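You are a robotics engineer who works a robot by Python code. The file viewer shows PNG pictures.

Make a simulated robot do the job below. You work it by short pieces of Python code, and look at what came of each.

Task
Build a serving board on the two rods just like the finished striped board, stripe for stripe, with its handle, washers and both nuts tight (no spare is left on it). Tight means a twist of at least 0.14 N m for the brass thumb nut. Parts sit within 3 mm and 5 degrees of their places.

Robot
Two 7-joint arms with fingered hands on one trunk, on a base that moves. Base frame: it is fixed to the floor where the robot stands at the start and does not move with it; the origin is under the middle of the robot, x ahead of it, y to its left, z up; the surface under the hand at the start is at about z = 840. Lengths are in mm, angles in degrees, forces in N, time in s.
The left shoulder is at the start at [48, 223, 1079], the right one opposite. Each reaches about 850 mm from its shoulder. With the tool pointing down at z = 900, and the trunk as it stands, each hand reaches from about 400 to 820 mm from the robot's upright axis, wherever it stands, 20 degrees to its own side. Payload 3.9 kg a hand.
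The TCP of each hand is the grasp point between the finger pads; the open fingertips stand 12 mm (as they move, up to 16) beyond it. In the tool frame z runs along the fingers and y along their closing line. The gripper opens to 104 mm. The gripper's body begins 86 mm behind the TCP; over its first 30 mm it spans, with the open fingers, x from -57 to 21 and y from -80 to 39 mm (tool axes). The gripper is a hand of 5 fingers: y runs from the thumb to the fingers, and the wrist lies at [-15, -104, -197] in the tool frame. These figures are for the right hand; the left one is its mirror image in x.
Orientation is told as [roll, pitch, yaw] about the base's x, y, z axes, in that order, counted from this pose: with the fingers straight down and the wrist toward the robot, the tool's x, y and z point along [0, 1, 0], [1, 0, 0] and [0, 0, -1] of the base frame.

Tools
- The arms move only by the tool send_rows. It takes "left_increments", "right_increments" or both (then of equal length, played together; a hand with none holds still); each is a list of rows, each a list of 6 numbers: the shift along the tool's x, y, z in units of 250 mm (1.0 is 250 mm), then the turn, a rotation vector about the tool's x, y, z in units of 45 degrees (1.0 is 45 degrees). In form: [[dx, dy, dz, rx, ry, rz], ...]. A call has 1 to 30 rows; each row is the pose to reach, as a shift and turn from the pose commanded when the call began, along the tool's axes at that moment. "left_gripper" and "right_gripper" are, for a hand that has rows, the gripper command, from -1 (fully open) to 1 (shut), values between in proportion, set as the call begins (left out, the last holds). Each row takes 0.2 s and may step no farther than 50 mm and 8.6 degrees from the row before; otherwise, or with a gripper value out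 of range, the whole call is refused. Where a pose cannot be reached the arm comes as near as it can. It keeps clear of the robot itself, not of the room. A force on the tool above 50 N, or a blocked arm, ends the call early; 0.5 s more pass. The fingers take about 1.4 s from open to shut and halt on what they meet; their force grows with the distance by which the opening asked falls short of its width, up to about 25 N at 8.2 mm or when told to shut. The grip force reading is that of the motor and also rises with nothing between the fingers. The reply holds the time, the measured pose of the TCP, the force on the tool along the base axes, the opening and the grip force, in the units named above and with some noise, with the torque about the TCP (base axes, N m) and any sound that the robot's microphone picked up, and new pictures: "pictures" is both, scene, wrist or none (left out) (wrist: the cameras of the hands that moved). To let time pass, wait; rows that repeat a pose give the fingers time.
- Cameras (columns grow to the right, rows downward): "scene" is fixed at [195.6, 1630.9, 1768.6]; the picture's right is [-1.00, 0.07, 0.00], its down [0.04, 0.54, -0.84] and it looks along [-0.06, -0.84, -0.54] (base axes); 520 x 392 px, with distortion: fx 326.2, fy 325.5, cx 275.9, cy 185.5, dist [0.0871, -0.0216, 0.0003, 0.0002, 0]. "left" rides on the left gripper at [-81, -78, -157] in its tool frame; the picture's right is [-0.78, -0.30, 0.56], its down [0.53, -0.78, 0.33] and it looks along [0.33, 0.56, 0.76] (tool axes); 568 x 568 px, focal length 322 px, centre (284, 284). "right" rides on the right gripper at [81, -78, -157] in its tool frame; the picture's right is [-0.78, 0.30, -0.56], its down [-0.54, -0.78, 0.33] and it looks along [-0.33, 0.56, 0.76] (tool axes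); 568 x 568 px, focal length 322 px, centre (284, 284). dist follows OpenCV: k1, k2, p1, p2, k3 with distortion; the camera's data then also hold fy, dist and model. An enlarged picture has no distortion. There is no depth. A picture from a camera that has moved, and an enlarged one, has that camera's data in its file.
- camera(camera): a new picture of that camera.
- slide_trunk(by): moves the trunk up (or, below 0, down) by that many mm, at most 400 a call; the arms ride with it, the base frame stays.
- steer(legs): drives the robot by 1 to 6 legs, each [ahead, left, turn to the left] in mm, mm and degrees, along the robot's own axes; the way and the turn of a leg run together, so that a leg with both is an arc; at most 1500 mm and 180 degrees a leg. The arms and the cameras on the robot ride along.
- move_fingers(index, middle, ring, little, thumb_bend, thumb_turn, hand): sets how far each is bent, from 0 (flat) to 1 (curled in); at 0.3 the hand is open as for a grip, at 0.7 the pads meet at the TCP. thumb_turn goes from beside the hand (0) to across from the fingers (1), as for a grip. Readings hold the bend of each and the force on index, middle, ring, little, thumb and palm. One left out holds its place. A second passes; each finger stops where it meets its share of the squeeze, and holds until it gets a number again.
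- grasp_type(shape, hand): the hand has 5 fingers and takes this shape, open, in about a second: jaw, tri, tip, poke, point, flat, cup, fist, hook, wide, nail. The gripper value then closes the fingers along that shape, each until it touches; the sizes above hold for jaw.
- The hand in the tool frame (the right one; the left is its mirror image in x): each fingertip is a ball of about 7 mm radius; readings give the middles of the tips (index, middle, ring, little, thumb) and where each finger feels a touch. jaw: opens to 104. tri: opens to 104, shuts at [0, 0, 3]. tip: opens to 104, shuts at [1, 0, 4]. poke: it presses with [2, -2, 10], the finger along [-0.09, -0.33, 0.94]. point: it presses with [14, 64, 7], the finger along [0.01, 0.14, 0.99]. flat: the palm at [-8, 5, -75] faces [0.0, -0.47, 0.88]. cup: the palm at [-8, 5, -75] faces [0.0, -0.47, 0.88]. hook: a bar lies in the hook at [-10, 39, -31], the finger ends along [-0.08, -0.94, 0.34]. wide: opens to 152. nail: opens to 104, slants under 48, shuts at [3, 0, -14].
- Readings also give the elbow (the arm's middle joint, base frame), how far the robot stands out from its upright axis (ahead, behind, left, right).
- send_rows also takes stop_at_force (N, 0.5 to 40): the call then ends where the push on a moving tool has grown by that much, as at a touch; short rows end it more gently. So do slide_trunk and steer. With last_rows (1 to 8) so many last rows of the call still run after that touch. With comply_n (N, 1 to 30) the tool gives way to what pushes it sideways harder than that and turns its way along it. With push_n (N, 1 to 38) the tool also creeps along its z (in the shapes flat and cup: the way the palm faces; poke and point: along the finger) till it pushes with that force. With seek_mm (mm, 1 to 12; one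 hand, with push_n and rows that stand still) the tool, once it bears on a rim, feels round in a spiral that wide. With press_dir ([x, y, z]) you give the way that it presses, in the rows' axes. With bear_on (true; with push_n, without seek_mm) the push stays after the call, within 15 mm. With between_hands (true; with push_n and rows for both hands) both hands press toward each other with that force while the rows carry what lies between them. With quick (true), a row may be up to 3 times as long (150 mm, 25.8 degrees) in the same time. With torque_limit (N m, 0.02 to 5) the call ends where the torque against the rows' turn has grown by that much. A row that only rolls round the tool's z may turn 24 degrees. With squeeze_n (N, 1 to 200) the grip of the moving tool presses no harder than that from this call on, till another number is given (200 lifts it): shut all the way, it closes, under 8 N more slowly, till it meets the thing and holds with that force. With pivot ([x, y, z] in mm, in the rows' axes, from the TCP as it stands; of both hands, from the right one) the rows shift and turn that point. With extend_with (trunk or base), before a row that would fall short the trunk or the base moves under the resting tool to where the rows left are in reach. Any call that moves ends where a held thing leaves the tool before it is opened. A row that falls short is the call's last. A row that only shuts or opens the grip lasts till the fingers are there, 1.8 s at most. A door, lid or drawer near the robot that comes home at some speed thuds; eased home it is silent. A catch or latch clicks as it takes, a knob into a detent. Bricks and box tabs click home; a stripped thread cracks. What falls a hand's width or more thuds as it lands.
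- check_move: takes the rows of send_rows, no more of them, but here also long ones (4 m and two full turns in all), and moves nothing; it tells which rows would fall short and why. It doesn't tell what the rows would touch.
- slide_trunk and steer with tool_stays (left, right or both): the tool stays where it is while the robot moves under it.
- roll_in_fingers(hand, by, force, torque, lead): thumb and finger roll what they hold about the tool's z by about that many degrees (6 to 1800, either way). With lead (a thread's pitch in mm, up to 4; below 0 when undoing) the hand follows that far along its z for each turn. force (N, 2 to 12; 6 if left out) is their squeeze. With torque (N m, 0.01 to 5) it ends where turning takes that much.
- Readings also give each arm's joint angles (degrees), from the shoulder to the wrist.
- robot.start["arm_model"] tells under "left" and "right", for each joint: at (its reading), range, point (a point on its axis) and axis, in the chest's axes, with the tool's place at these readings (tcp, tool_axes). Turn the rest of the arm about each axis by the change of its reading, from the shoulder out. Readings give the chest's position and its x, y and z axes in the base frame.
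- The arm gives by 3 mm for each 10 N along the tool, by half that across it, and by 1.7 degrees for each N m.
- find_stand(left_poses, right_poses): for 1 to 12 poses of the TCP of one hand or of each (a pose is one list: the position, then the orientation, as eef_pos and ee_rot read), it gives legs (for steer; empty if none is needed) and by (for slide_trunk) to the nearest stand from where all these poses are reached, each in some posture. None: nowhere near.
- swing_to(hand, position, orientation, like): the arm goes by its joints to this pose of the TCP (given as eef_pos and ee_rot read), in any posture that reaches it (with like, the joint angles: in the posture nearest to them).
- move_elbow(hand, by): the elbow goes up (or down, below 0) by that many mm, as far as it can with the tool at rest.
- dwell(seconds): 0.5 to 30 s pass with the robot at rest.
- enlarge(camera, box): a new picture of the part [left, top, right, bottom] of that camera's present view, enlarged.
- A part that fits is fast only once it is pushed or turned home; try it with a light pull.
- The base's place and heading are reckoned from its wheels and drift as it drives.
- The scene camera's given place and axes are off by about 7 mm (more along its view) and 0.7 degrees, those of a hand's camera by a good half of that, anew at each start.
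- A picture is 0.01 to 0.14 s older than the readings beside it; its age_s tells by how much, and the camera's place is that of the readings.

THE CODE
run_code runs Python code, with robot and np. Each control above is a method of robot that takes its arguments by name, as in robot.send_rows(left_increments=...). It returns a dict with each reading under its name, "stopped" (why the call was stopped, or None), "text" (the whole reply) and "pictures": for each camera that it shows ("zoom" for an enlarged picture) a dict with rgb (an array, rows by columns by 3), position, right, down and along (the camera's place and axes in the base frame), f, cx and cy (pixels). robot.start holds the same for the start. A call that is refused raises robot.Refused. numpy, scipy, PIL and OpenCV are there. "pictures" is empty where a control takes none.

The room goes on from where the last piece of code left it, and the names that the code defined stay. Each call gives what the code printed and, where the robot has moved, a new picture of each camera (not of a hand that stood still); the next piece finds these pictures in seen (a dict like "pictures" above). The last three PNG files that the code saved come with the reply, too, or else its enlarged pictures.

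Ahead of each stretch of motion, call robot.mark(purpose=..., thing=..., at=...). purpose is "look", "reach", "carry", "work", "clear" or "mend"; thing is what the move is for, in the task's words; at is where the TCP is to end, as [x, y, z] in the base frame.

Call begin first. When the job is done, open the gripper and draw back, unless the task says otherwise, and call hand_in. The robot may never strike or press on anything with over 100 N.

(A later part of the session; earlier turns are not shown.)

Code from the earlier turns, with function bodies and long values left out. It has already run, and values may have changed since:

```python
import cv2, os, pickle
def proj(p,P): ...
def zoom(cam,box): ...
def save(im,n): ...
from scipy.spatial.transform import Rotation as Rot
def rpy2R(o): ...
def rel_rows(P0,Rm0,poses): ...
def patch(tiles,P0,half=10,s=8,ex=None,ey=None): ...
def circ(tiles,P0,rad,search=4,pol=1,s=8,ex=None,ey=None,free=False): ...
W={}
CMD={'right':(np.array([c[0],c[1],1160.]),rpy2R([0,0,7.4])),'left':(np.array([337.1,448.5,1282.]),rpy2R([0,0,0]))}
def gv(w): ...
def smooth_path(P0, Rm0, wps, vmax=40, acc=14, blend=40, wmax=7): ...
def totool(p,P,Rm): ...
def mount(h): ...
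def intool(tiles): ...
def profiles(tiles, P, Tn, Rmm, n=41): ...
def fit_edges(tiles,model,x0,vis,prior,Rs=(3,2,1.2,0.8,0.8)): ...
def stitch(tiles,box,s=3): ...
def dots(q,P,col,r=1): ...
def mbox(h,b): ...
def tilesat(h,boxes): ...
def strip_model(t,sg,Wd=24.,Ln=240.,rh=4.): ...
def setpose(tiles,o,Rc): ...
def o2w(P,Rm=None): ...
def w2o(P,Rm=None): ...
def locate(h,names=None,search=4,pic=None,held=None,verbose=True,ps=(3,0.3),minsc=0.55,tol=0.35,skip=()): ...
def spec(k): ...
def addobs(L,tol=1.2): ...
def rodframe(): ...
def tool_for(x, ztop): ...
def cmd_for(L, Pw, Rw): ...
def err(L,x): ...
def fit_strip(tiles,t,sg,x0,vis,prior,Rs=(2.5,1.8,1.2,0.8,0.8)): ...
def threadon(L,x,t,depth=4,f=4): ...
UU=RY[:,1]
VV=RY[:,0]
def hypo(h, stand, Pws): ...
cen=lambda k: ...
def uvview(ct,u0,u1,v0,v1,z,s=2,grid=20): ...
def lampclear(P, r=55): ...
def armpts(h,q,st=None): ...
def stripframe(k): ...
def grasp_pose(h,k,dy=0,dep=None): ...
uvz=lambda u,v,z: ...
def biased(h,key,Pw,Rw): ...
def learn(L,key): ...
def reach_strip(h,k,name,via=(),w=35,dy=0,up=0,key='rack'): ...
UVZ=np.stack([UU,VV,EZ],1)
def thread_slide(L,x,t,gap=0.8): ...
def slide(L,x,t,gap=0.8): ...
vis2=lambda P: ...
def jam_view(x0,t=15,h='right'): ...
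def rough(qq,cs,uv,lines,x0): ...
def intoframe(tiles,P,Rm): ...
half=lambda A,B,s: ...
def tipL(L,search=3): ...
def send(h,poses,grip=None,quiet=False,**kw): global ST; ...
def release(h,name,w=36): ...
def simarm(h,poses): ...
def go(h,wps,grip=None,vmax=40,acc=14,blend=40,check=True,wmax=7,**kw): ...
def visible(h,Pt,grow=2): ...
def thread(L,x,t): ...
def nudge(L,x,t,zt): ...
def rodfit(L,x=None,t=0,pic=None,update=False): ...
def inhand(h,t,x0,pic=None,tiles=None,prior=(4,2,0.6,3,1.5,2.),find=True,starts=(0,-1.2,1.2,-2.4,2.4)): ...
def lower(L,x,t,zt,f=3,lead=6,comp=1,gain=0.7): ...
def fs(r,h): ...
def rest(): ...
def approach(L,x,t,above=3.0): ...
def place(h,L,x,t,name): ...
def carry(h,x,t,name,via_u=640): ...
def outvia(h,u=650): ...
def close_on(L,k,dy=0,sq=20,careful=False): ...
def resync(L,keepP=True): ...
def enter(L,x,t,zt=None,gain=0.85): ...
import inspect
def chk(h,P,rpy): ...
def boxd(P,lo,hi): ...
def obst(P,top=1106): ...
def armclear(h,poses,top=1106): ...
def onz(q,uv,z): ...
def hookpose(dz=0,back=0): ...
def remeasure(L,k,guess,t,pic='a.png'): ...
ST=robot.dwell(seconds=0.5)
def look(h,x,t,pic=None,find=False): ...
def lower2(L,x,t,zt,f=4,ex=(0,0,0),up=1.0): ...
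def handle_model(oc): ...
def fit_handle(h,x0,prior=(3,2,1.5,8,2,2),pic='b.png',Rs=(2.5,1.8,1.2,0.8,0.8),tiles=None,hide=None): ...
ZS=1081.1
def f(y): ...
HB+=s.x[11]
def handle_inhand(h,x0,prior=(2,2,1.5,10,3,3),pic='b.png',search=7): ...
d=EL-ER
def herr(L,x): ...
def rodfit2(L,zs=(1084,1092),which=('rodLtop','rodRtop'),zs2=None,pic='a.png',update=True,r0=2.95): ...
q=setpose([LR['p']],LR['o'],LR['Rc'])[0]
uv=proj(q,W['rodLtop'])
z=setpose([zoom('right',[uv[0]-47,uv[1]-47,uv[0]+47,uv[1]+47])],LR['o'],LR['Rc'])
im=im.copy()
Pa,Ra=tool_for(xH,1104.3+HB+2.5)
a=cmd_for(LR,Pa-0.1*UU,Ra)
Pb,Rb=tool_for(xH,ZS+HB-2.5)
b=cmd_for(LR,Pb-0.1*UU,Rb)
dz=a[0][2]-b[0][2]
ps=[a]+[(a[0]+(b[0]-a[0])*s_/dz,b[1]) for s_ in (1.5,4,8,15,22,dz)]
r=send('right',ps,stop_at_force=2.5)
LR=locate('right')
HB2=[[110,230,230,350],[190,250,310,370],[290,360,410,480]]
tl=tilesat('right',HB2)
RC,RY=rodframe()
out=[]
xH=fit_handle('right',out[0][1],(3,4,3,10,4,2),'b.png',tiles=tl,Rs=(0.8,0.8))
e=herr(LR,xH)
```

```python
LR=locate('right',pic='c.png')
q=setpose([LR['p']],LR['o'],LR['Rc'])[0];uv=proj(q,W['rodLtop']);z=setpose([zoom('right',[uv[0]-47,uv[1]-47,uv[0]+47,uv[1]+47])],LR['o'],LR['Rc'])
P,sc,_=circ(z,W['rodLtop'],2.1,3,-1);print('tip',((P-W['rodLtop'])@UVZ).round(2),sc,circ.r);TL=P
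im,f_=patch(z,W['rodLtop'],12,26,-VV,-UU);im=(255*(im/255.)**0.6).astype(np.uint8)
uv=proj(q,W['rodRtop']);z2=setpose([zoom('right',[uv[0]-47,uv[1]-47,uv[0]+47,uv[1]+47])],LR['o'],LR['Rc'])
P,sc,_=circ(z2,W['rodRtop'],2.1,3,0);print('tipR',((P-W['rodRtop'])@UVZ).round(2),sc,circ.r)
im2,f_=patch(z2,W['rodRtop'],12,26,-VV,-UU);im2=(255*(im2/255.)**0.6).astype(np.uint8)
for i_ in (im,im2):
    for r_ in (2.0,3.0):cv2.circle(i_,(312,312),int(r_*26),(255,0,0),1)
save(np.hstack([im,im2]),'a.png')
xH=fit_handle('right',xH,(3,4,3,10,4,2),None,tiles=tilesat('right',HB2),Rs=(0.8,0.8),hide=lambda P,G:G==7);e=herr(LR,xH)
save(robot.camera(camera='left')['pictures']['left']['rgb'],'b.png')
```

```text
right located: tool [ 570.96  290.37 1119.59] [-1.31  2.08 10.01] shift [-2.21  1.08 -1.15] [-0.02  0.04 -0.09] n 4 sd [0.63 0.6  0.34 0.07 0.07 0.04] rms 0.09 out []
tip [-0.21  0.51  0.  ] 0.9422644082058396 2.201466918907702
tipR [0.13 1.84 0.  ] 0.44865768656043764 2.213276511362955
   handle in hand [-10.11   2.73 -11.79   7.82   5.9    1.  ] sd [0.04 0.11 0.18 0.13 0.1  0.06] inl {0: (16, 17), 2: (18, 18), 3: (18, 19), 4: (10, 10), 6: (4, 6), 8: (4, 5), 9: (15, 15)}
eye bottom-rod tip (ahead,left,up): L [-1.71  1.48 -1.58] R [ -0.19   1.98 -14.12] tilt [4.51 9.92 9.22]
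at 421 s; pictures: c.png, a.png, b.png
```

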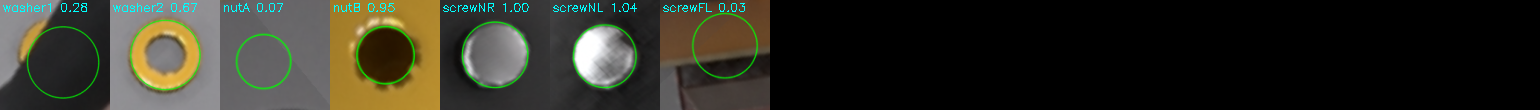

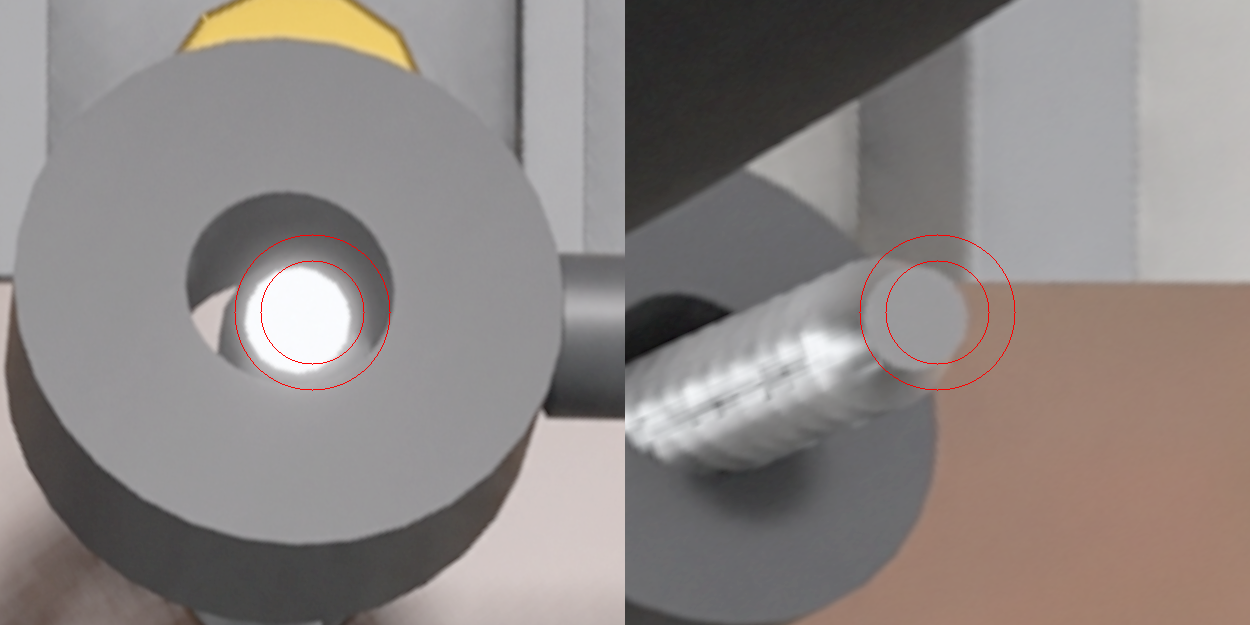

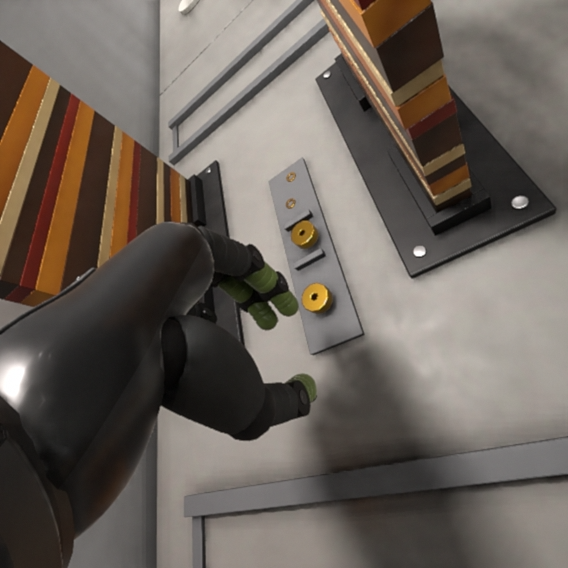

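```python
for k in ('rodLtop','rodRtop'):W[k]=W[k]-0.15*UU+0.6*VV
P0,Rc=CMD['right'];robot.mark(purpose='mend',thing='handle',at=(P0+[0,0,13]+3*UU).round(1).tolist())
r=send('right',[(P0,Rc),(P0+1.5*UU+[0,0,1],Rc),(P0+3*UU+[0,0,6],Rc),(P0+3*UU+[0,0,11],Rc),(P0+3*UU+[0,0,12.5],Rc)],grip=gv(28))
print(r['right_finger forces'],r['right_fingertips'])
def handle_on_rods(L,zls,zrs,pits,pic='b.png'):
    tl=tilesat('right',HB2);RC,RY=rodframe();out=[]
    for zl in zls:
      for zr in zrs:
        for pit in pits:
            Rw=RY@rpy2R([0,0,0]).T@rpy2R([np.degrees((zl-zr)/160),pit,0]);Pm=RC+[0,0,(zl+zr)/2]-Rw@[0,0,HB]
            x0=np.r_[L['R'].T@(Pm-L['P']),np.degrees(Rot.from_matrix(L['R'].T@Rw).as_rotvec())]
            x=fit_handle('right',x0,(3,4,3,10,4,2),None,tiles=tl,verbose=False,Rs=(3,2.5,1.8,1.2,0.8,0.8),hide=lambda P,G:G==7);out.append((fit_handle.sc,x))
    out.sort(key=lambda a:-a[0]);print([round(a[0]) for a in out[:8]])
    x=fit_handle('right',out[0][1],(3,4,3,10,4,2),pic,tiles=tl,Rs=(0.8,0.8),hide=lambda P,G:G==7);return x,herr(L,x)
LR=locate('right');xH,e=handle_on_rods(LR,(-2,-8,-15,-23),(-14,-19,-23),(3,14))
```

```text
t 423.2 right [574.0, 292.4, 1132.6] [-1.3, 2.1, 10.1] F [-0.7, -0.1, 0.2] T [-0.03, -0.04, -0.03] w 28.2 q [120, 18, -89, 106, 83, -91, 86] | cmd [ 575.1  293.3 1132.8] [-1.4  2.3  9.9]
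[0.0, 0.0, 0.0, 0.1, 0.0, 0.0] [[8.1, 21.2, 4.0], [-8.3, 20.9, 4.5], [-25.5, -6.5, -55.1], [-37.0, -7.9, -62.1], [-0.2, -22.0, 2.8]]
right located: tool [ 573.83  290.98 1133.  ] [-1.25  2.11 10.01] shift [-1.45 -1.02 -0.47] [-0.01  0.02  0.  ] n 6 sd [0.53 0.56 0.3  0.05 0.07 0.03] rms 0.13 out []
[94, 93, 91, 82, 52, 50, 48, 45]
   handle in hand [-8.96 -4.03 15.33 -1.94  1.57  2.05] sd [0.06 0.1  0.19 0.07 0.12 0.05] inl {0: (19, 19), 2: (14, 15), 3: (16, 17), 4: (11, 11), 6: (3, 4), 8: (27, 27), 9: (8, 12)}
eye bottom-rod tip (ahead,left,up): L [  0.34  -0.9  -21.51] R [  0.55  -0.89 -22.42] tilt [0.28 0.14 7.98]
at 423 s; pictures: scene, right, b.png
```

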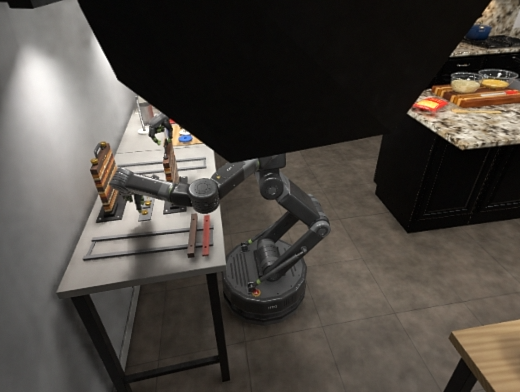

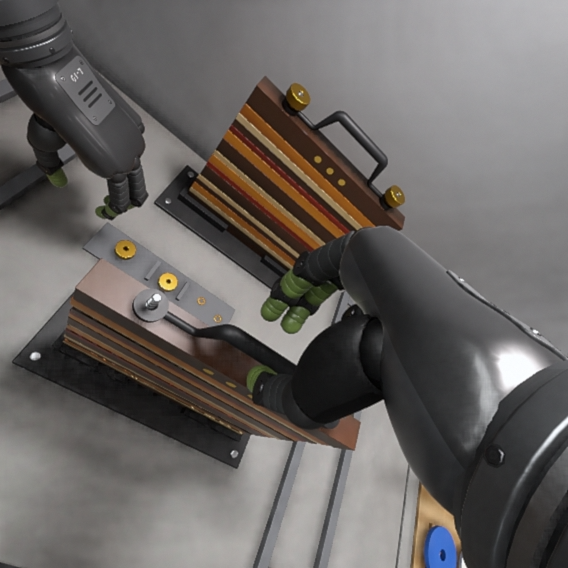

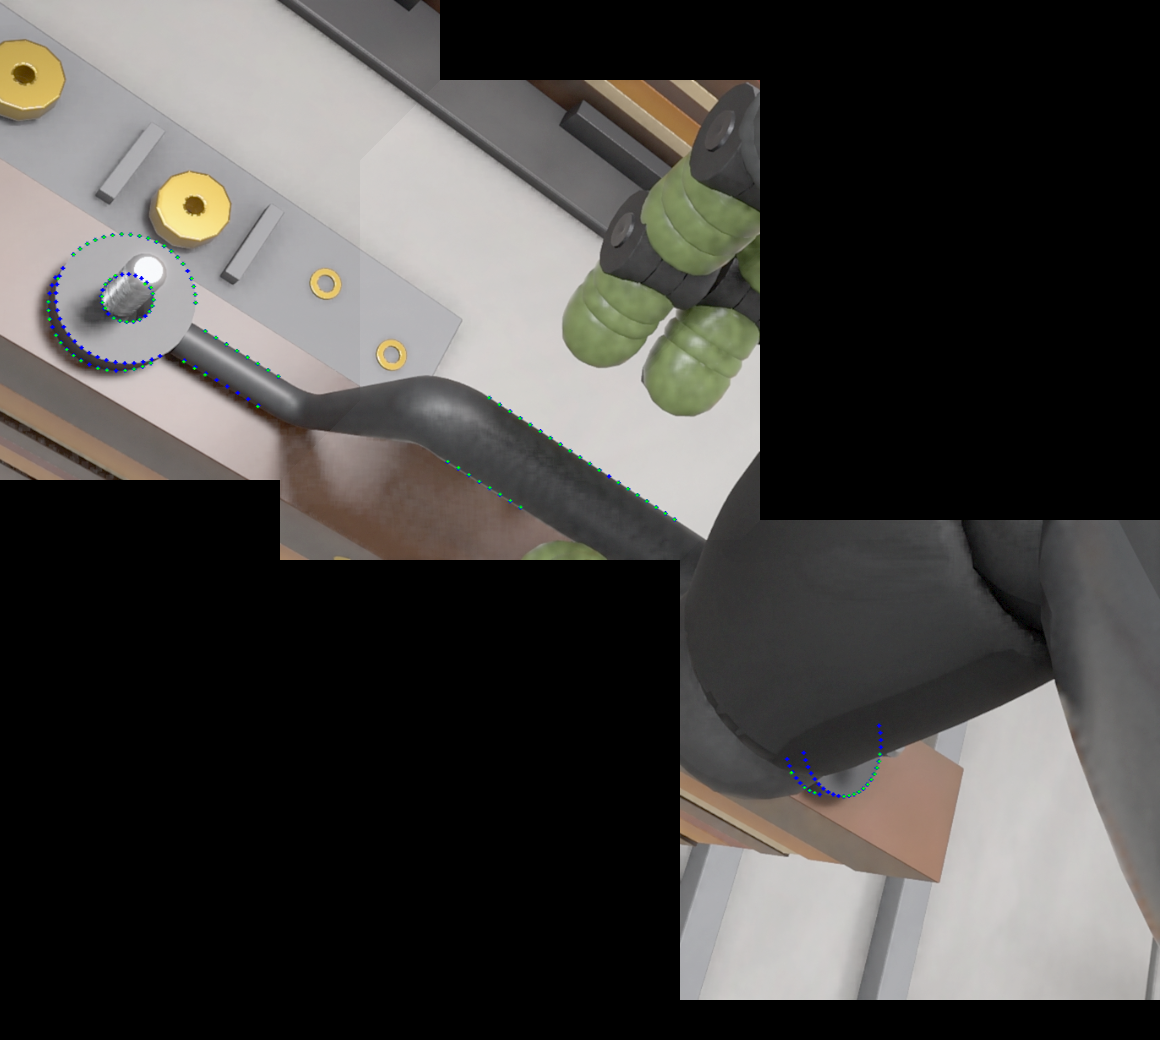

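```python
LL=locate('left',pic='c.png')
TR=setpose([zoom('right',b) for b in ([80,210,174,304],[130,240,224,334],[170,260,264,354])],LR['o'],LR['Rc'])
TL_=setpose([zoom('left',b) for b in ([245,150,339,244],[260,200,354,294],[275,260,369,354])],LL['o'],LL['Rc'])
save(np.vstack([uvview(TR,695,760,150,380,844,s=6),uvview(TL_,695,760,150,380,844,s=6)]),'a.png')
save(np.hstack([TL_[0]['rgb'],TL_[1]['rgb'],TL_[2]['rgb']]),'b.png')
for k,rad,pol in (('washer1',6,0),('washer2',6,0),('nutA',3.1,1),('nutB',3.1,1)):
    rays=[]
    for T_ in (TR,TL_):
        P,sc,_=circ(T_,W[k],rad,2,pol,free=True);rays.append((T_[0]['position'],P));print(k,(P@UVZ).round(2),round(sc,2),round(circ.r,2),end=' | ')
    A=sum(np.eye(3)-np.outer(d:=(p-o)/np.linalg.norm(p-o),d) for o,p in rays);b=sum((np.eye(3)-np.outer(d:=(p-o)/np.linalg.norm(p-o),d))@o for o,p in rays);print('tri',(np.linalg.solve(A,b)@UVZ).round(2),(W[k]@UVZ).round(2))
print(LL['o']@UVZ,LR['o']@UVZ)
```

```text
left located: tool [663.1  490.98 932.11] [ -0.01  -0.41 -74.93] shift [-0.81 -1.52 -1.11] [-0.14 -0.05 -0.21] n 6 sd [0.41 0.17 0.39 0.05 0.06 0.04] rms 0.12 out [('washer1', 0.4)]
washer1 [722.34 176.15 845.79] 0.73 5.77 | washer1 [722.29 176.54 845.79] 0.63 5.79 | tri [722.46 176.05 845.4 ] [722.29 176.1  845.79]
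washer2 [731.9  211.37 845.67] 0.78 5.76 | washer2 [732.05 211.37 845.67] 0.53 6.12 | tri [731.99 211.36 845.64] [731.9  211.39 845.67]
nutA [723.78 266.86 857.93] 0.93 3.47 | nutA [723.83 266.78 857.93] 0.91 3.31 | tri [723.77 266.86 858.02] [723.86 267.03 857.93]
nutB [729.59 335.77 857.93] 0.93 3.44 | nutB [729.6  335.71 857.93] 0.97 3.42 | tri [729.56 335.76 858.02] [729.63 335.79 857.93]
[ 635.05227554  463.3440868  1085.13577017] [ 532.65227634  291.47884899 1295.54741327]
at 423 s; pictures: c.png, a.png, b.png
```

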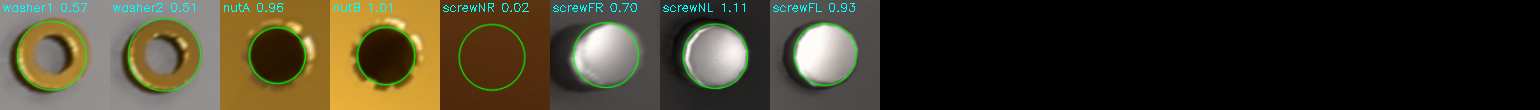

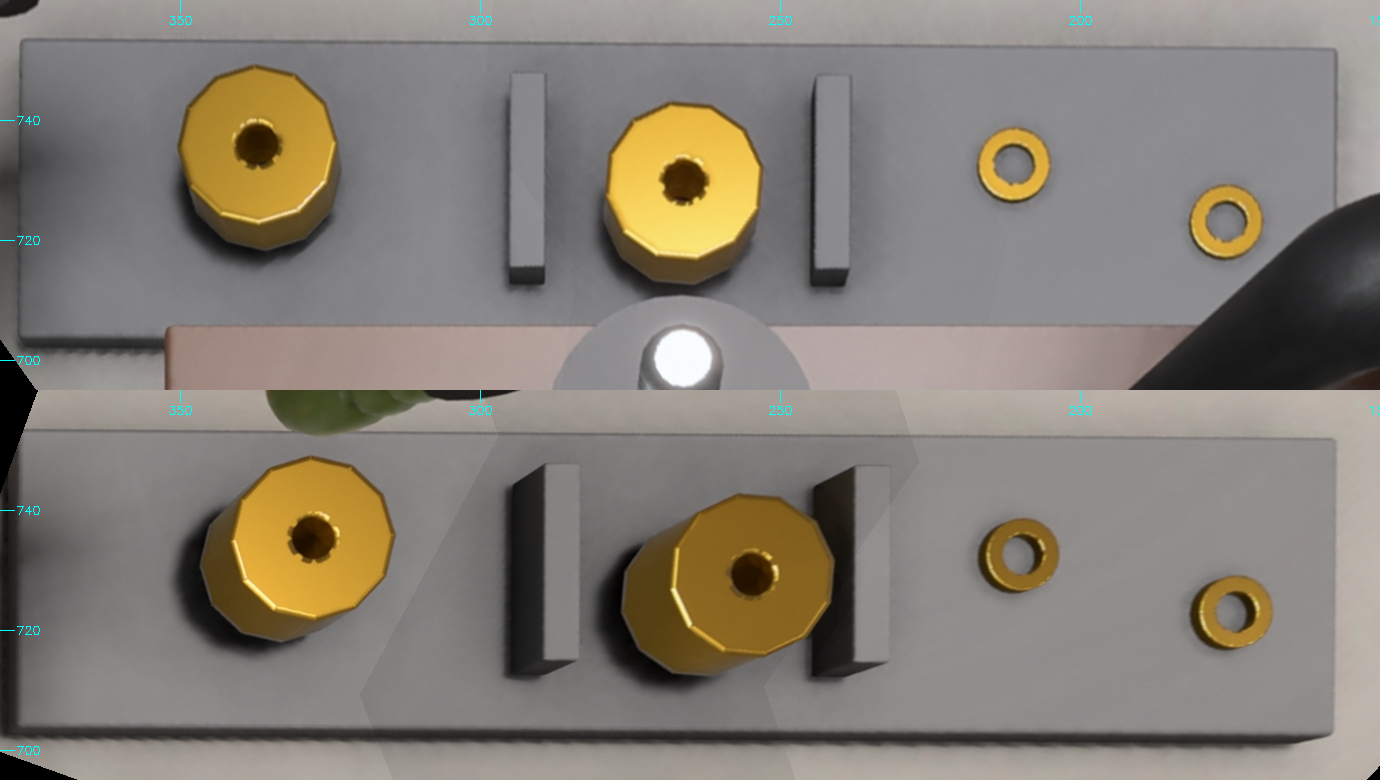

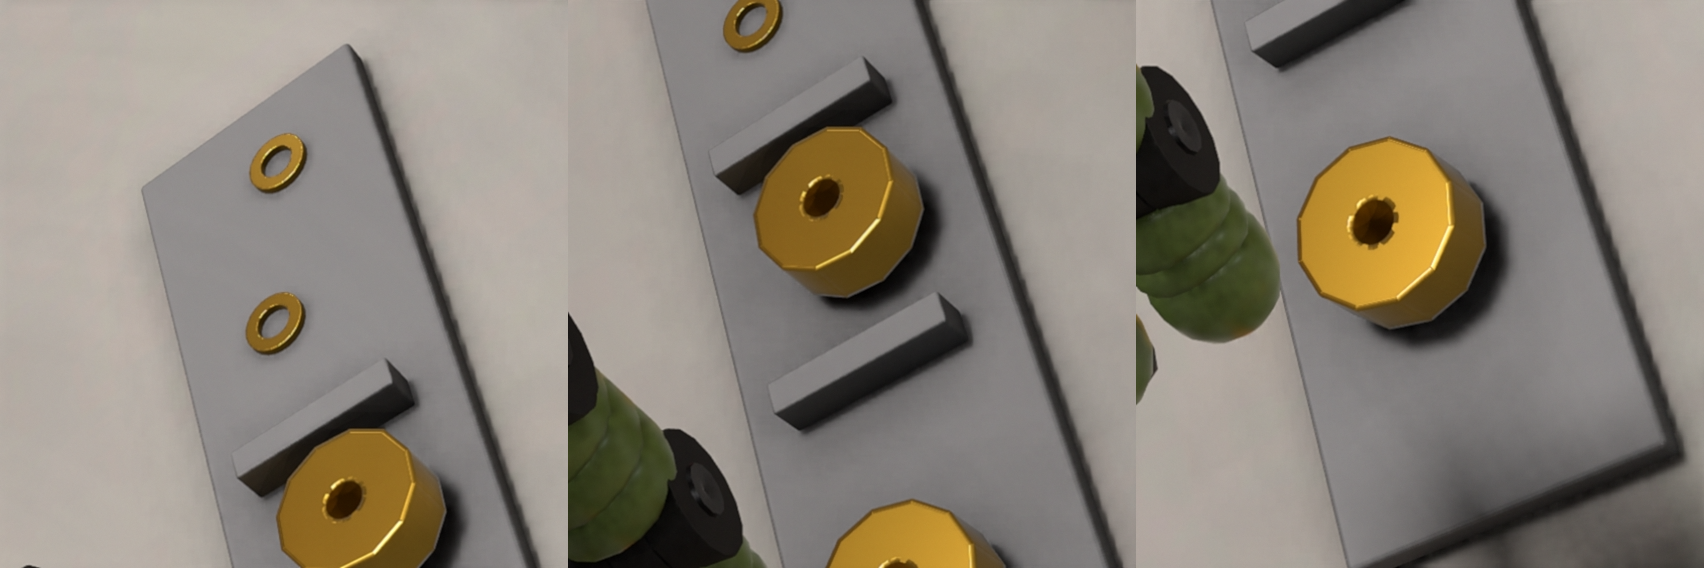

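```python
q=setpose([LR['p']],LR['o'],LR['Rc'])[0];print('left cam in right picture',proj(q,LL['o']),'wrist',proj(q,LL['P']+LL['R']@[15,-104,-197]))
print('nutA 135',chk('left',W['nutA']-[0,0,1],[0,0,-127]).split('\n')[0]);print('w2 120',chk('left',W['washer2'],[0,0,-112]).split('\n')[0])
robot.mark(purpose='reach',thing='washer',at=w2o(W['washer1']).round(1).tolist())
ST=robot.grasp_type(shape='nail',hand='right');print(ST['text'])
z=zoom('right',[0,0,200,240]);save(z['rgb'],'a.png')
z=zoom('scene',[100,150,230,250]);save(z['rgb'],'b.png')
```

```text
left cam in right picture [-139.12410044   56.31441809] wrist [ -78.96507619 -143.15603306]
nutA 135 every row is in reach
w2 120 every row is in reach
time: 424.1
left_eef_pos: [665.6, 492.7, 932.0]
left_ee_rot: [0.0, -0.4, -74.9]
left_wrist_force: [-0.1, 0.5, 0.1]
left_torque: [-0.01, 0.01, 0.0]
left_gripper_width: 35.7
left_gripper_force: 0.0
left_shape: tri
left_bend: [0.57, 0.56, 0.95, 0.96, 0.56, 1.0]
left_finger forces: [0.0, 0.0, 0.0, 0.0, 0.0, 0.0]
left_fingertips: [[-8.9, 24.8, 3.7], [9.0, 24.8, 4.3], [24.9, -6.7, -54.3], [35.6, -7.6, -61.9], [0.2, -25.4, 3.1]]
left_joint angles: [77.6, 42.4, -71.4, 73.3, 107.9, -73.3, -57.6]
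left_elbow: [361.7, 685.8, 1109.2]
right_eef_pos: [573.9, 292.4, 1132.4]
right_ee_rot: [-1.4, 2.1, 10.2]
right_wrist_force: [0.4, 0.1, -0.6]
right_torque: [-0.02, -0.02, -0.01]
right_gripper_width: 93.2
right_gripper_force: 0.0
right_shape: nail
right_bend: [0.31, 0.91, 0.95, 0.96, 0.34, 0.98]
right_finger forces: [0.0, 0.0, 0.0, 0.0, 0.0, 0.0]
right_fingertips: [[0.3, 57.4, 3.3], [-10.0, -4.1, -43.8], [-25.5, -6.5, -55.1], [-37.0, -7.9, -62.1], [-0.3, -58.2, 2.3]]
right_joint angles: [119.9, 18.1, -88.8, 106.1, 82.8, -90.6, 85.5]
right_elbow: [496.7, -36.3, 1316.3]
trunk travel left (down, up): [-285.0, 107.0]
robot x, y, heading: [153.6, 221.4, 8.4]
stands out: [610.0, 375.0, 505.0, 359.0]
chest position: [137.8, 221.5, 1169.7]
chest axes: [[0.9892, 0.1394, -0.0443], [-0.1396, 0.9902, -0.0011], [0.0438, 0.0073, 0.999]]
stops so far: 3, the hardest at 59 N
at 424 s; pictures: scene, right, a.png, b.png
```

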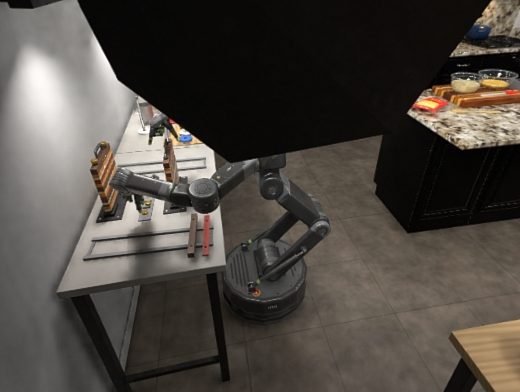

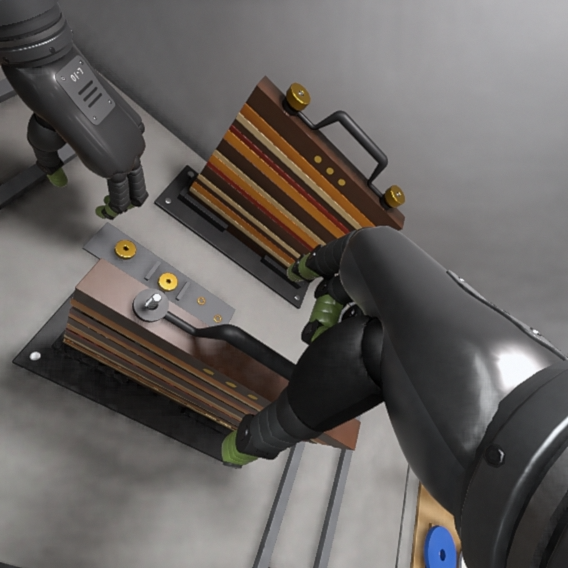

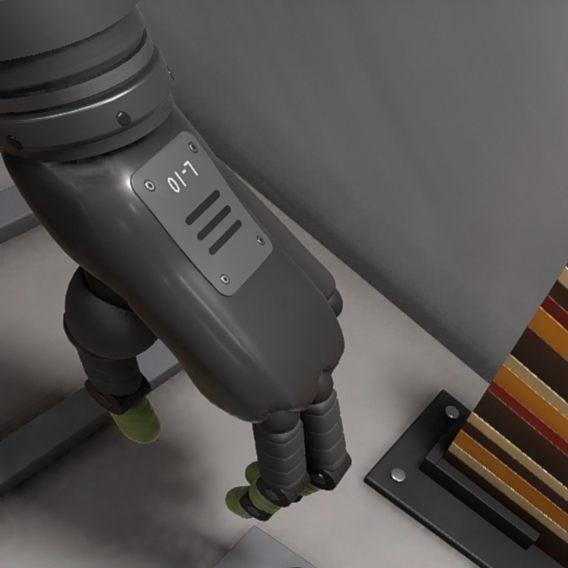

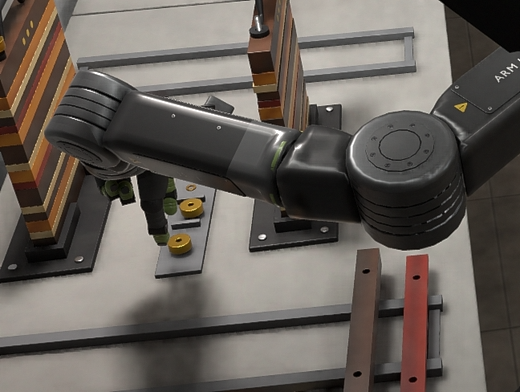

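```python
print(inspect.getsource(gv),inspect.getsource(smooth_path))
def obst(P,top=1125):
    return np.minimum(boxd(P,[592,80,800],[617,320,top]),boxd(P,[861,78,800],[887,322,1127]))
P0,Rc=CMD['right'];RW1=rpy2R([0,0,7.9+106])
wps=[(P0+[0,0,22],Rc),(w2o(uvz(690,180,1152)),rpy2R([0,0,52])),(w2o(uvz(724,170,1030)),rpy2R([0,0,106])),(w2o(W['washer1']+[0,0,90]),RW1),(w2o(W['washer1']+[0,0,30]),RW1)]
poses=smooth_path(P0,Rc,wps,40,10,35,7.5);print(len(poses))
A=armclear('right',poses+[(w2o(W['washer1']+[0,0,5]),RW1)],1125);print(np.c_[A.round(0).astype(int),[(p[0]@UVZ).round() for p in poses+[poses[-1]]]].astype(int))
print(robot.check_move(right_increments=rel_rows(P0,Rc,poses))['text'])
```

```text
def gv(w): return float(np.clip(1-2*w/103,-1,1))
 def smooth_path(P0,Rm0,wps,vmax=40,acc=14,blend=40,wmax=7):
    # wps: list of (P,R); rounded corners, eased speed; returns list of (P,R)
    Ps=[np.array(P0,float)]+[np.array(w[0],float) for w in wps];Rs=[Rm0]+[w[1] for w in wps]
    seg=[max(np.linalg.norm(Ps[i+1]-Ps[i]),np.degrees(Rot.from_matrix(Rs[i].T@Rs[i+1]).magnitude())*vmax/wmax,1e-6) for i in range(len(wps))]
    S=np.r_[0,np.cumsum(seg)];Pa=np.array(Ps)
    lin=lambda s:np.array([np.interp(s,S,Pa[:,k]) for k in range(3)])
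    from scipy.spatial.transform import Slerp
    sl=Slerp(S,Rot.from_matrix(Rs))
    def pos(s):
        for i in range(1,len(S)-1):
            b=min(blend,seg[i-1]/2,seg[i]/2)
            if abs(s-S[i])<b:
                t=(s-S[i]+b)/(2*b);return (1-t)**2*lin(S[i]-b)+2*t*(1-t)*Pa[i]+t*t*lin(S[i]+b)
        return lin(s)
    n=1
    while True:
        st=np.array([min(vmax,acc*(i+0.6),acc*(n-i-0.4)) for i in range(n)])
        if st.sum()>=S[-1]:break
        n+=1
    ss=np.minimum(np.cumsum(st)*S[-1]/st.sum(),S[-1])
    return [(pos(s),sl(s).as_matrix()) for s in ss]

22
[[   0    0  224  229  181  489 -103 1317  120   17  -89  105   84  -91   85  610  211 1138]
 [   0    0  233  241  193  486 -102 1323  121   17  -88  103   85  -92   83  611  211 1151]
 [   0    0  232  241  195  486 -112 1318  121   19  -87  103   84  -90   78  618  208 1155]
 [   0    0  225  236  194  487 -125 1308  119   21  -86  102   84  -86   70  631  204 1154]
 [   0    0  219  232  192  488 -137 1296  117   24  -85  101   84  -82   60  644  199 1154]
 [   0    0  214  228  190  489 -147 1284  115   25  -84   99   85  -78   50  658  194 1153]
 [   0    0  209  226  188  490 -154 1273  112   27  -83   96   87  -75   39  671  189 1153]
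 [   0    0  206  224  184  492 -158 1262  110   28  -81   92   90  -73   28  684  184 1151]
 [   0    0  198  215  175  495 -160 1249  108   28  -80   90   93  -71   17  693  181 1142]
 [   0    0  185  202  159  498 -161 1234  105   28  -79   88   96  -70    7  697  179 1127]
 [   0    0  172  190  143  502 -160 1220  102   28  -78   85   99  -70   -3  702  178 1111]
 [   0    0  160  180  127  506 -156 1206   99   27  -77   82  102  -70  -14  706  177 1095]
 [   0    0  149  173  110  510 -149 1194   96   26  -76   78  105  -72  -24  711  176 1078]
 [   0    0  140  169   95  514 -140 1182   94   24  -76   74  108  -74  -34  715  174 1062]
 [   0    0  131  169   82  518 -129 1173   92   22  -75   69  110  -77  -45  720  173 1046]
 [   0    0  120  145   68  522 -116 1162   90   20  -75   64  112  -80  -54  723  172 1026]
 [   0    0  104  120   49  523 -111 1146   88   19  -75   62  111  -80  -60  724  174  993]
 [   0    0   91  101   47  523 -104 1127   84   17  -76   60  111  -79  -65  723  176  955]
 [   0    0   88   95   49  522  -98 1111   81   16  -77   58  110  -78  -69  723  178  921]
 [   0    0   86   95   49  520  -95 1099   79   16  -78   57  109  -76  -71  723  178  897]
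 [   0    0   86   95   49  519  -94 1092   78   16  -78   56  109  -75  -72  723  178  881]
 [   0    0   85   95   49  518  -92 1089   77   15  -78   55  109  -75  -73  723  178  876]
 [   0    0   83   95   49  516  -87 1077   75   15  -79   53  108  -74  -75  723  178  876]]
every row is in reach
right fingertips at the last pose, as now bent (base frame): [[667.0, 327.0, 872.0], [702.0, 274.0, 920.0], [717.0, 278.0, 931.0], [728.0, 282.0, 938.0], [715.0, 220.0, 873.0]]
at 424 s; pictures: scene
```

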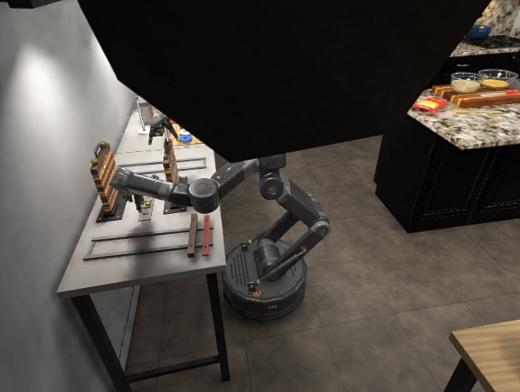

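```python
r=send('right',poses,grip=gv(20));print(r['right_elbow'],r['right_fingertips'],r['right_bend'])
LR=locate('right',pic='c.png');print(((LR['P']-W['washer1'])@UVZ).round(2),LR['R'].T@(W['washer1']-LR['P']))
LL=locate('left');q=setpose([LL['p']],LL['o'],LL['Rc'])[0];uv=proj(q,LR['P']);zl=setpose([zoom('left',[uv[0]-47,uv[1]-47,uv[0]+47,uv[1]+47])],LL['o'],LL['Rc'])[0]
zr=setpose([zoom('right',[210,285,330,405])],LR['o'],LR['Rc'])[0]
save(np.hstack([zr['rgb'],zl['rgb']]),'a.png')
```

```text
t 429.3 right [692.2, 272.1, 875.9] [0.1, 0.1, 113.4] F [0.2, -0.5, -0.3] T [-0.02, 0.0, -0.02] w 20.9 q [77, 16, -77, 56, 108, -75, -72] | cmd [691.4 275.3 875.8] [  0.    0.  113.9]
[521.3, -23.5, 1087.4] [[3.6, 18.0, -14.6], [-8.7, -4.1, -46.4], [-25.5, -6.5, -55.1], [-37.0, -7.9, -62.1], [2.6, -17.4, -15.7]] [0.72, 0.93, 0.95, 0.96, 0.5, 1.0]
right located: tool [690.94 273.14 874.83] [  0.2    0.03 113.58] shift [-0.47  1.09 -0.63] [ 0.01  0.01 -0.03] n 2 sd [0.36 0.25 0.44 0.08 0.08 0.05] rms 0.02 out []
[-0.36 -0.51 29.04] [-0.58427394  0.40803175 29.03905344]
left located: tool [663.19 490.92 932.24] [ -0.02  -0.38 -74.92] shift [-0.84 -1.51 -0.99] [-0.12 -0.03 -0.21] n 7 sd [0.33 0.17 0.31 0.04 0.06 0.03] rms 0.13 out []
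at 429 s; pictures: scene, right, c.png, a.png
```

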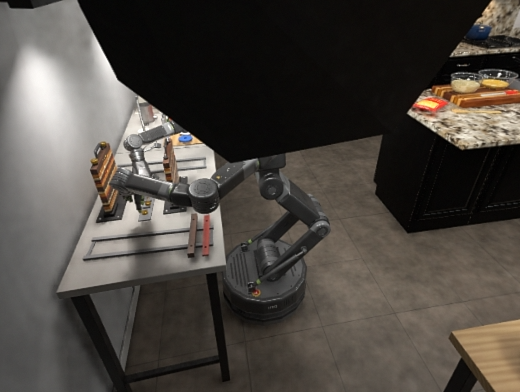

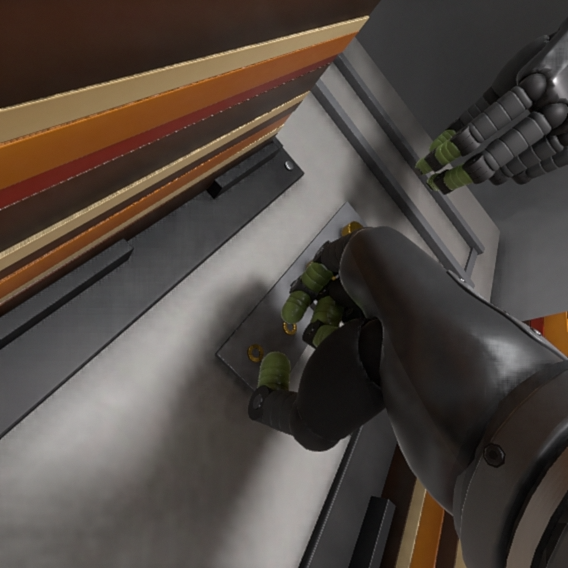

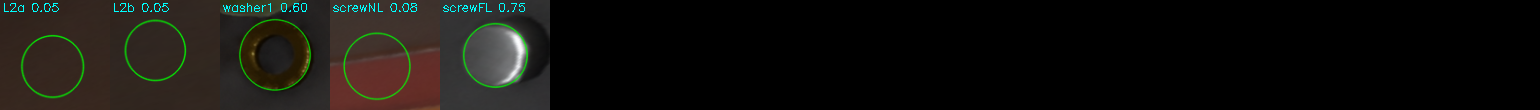

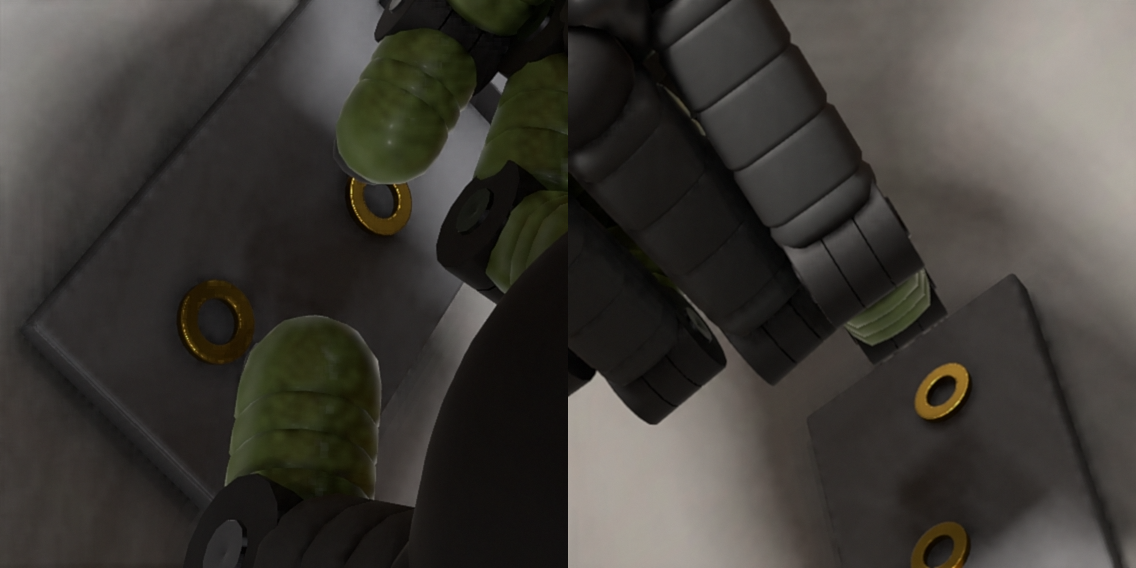

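```python
def gam(im,g=0.5):return (255*(im/255.)**g).astype(np.uint8)
z=zoom('right',[235,280,335,380]);z['cam']='right';zt=intool([z])[0];im=gam(z['rgb']).copy();zt['rgb']=im
tips=np.array(ST['right_fingertips'])
def ball(q,c,r,col):
    d=c-q['position'];d/=np.linalg.norm(d);a=np.cross(d,[0,0,1]);a/=np.linalg.norm(a);b=np.cross(d,a)
    an=np.linspace(0,2*np.pi,40)[:,None];cv2.polylines(q['rgb'],[((proj(q,c+r*(np.cos(an)*a+np.sin(an)*b))-.5)*16).astype(np.int32)],True,col,1,cv2.LINE_AA,4)
for i in (0,4): ball(zt,tips[i],7,(255,0,0));ball(zt,tips[i]+[1.3,-0.6,0.5],7,(0,0,255))
save(cv2.resize(zt['rgb'],None,fx=1.6,fy=1.6),'a.png');print(zt['position'])
```

```text
[  81.35121815  -78.57582493 -161.58310065]
at 429 s; pictures: a.png
```

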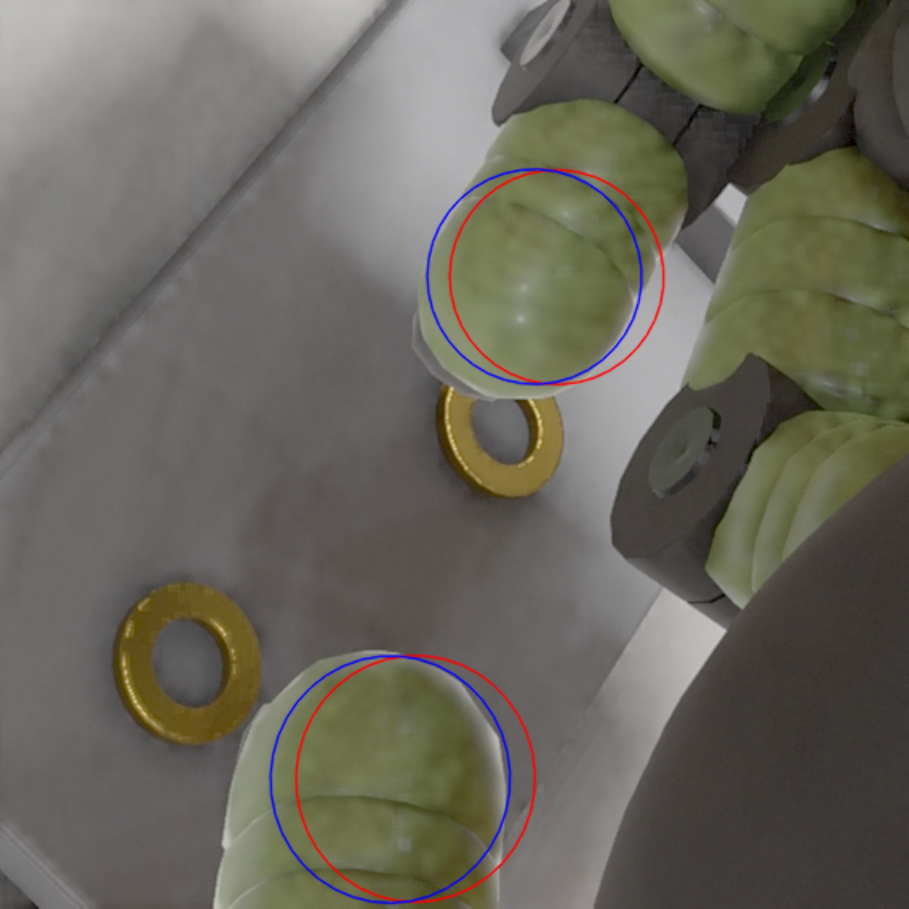

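```python
NO={'right':np.array([4.7,-0.4,-5.3])}
def pinchpose(h,target,Rw,off=None): return np.array(target,float)-Rw@(NO[h] if off is None else off),Rw
Pw,Rw=pinchpose('right',np.r_[W['washer1'][:2],844.2+4.5],RW1)
r=go('right',[cmd_for(LR,Pw,Rw)],vmax=14,acc=6,check=False)
LR=locate('right',pic='c.png');print('washer in tool',(LR['R'].T@(W['washer1']-LR['P'])).round(2),r['right_fingertips'])
def closeup(h,box=[235,280,335,380],g=0.5):
    z=zoom(h,mbox(h,box));z['cam']=h;zt=intool([z])[0];zt['raw']=z['rgb'];zt['rgb']=gam(z['rgb'],g).copy();return zt
zt=closeup('right');P,sc,_=circ([zt],LR['R'].T@(W['washer1']-LR['P']),5.9,2,0,ex=np.array([1.,0,0]),ey=np.array([0,1.,0]));print(P.round(2),sc)
save(np.hstack([zt['rgb'],zoom('left',[245,130,339,224])['rgb']]),'a.png')
```

```text
t 430.5 right [694.7, 276.9, 842.5] [-0.2, -0.3, 114.2] F [0.2, -0.6, -1.0] T [-0.01, -0.01, -0.02] w 20.9 q [74, 14, -77, 51, 107, -74, -77] | cmd [695.8 278.1 844.4] [ -0.2  -0.  114.2]
right located: tool [694.49 278.18 842.8 ] [ -0.29  -0.13 114.12] shift [-0.86  0.76 -1.25] [ 0.05 -0.07 -0.03] n 3 sd [0.38 0.28 0.54 0.09 0.11 0.06] rms 0.17 out []
washer in tool [ 4.79 -2.75 -3.02] [[3.6, 18.0, -14.6], [-8.7, -4.1, -46.4], [-25.5, -6.5, -55.1], [-37.0, -7.9, -62.1], [2.6, -17.4, -15.7]]
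[ 4.78 -2.77 -3.02] 0.6511760528441641
at 431 s; pictures: scene, right, c.png, a.png
```

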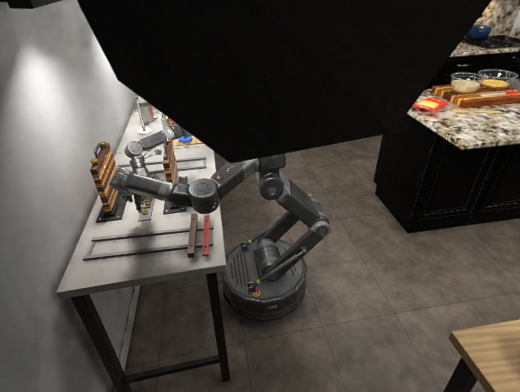

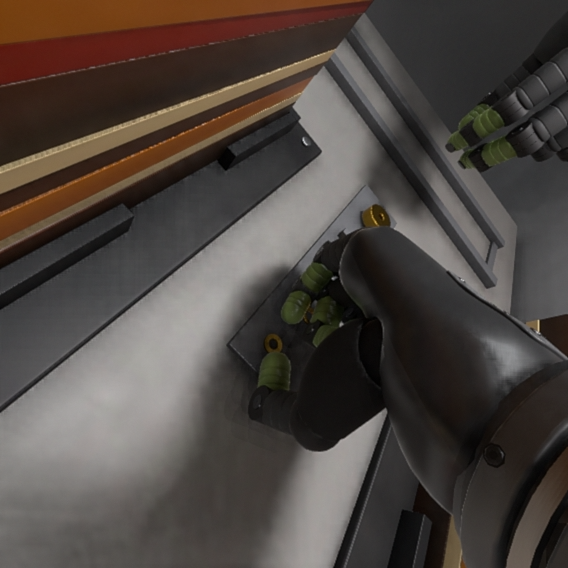

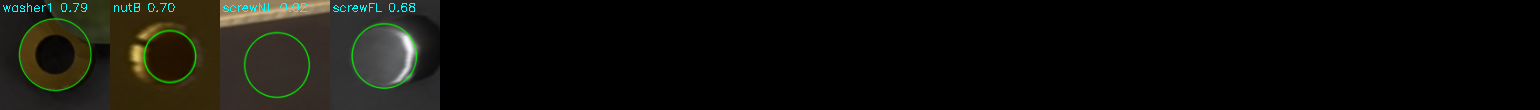

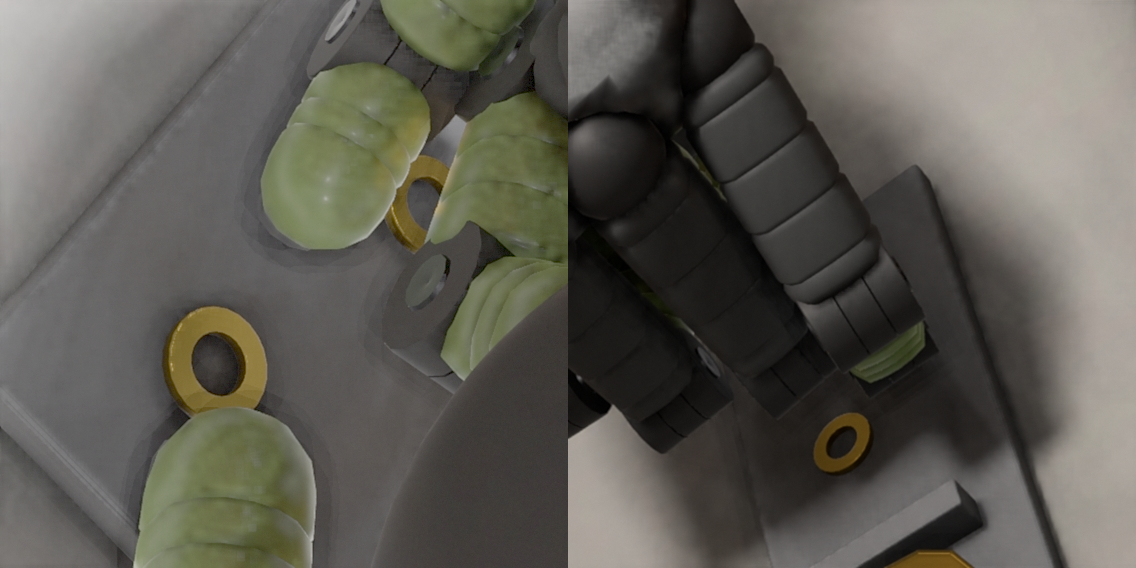

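```python
P0,Rc=CMD['right'];Pc=P0+Rc@np.array([0,-2.0,0])
r=send('right',[(Pc,Rc)]*3,push_n=3);print(r['right_finger forces'],r['right_fingertips'],r.get('right_touch'))
zt1=closeup('right')
if r['right_wrist_force'][2]>1.5:
    P0,Rc=CMD['right'];r=send('right',[(P0,Rc)]*2,grip=1,squeeze_n=5,push_n=3);print(r['right_finger forces'],r['right_fingertips'],r.get('right_touch'))
zt=closeup('right');save(np.hstack([zt1['rgb'],zt['rgb']]),'a.png')
```

```text
t 431.4 right [696.9, 273.8, 840.5] [-0.2, -0.2, 114.2] F [0.7, -0.3, 0.2] T [0.01, 0.02, -0.03] w 20.9 q [74, 14, -77, 51, 107, -74, -77] | cmd [696.8 276.  840.8] [ -0.2  -0.1 114.2]
[0.0, 0.0, 0.0, 0.0, 0.1, 0.0] [[3.6, 18.0, -14.6], [-8.7, -4.1, -46.4], [-25.5, -6.5, -55.1], [-37.0, -7.9, -62.1], [2.6, -17.4, -15.7]] None
at 431 s; pictures: scene, a.png
```

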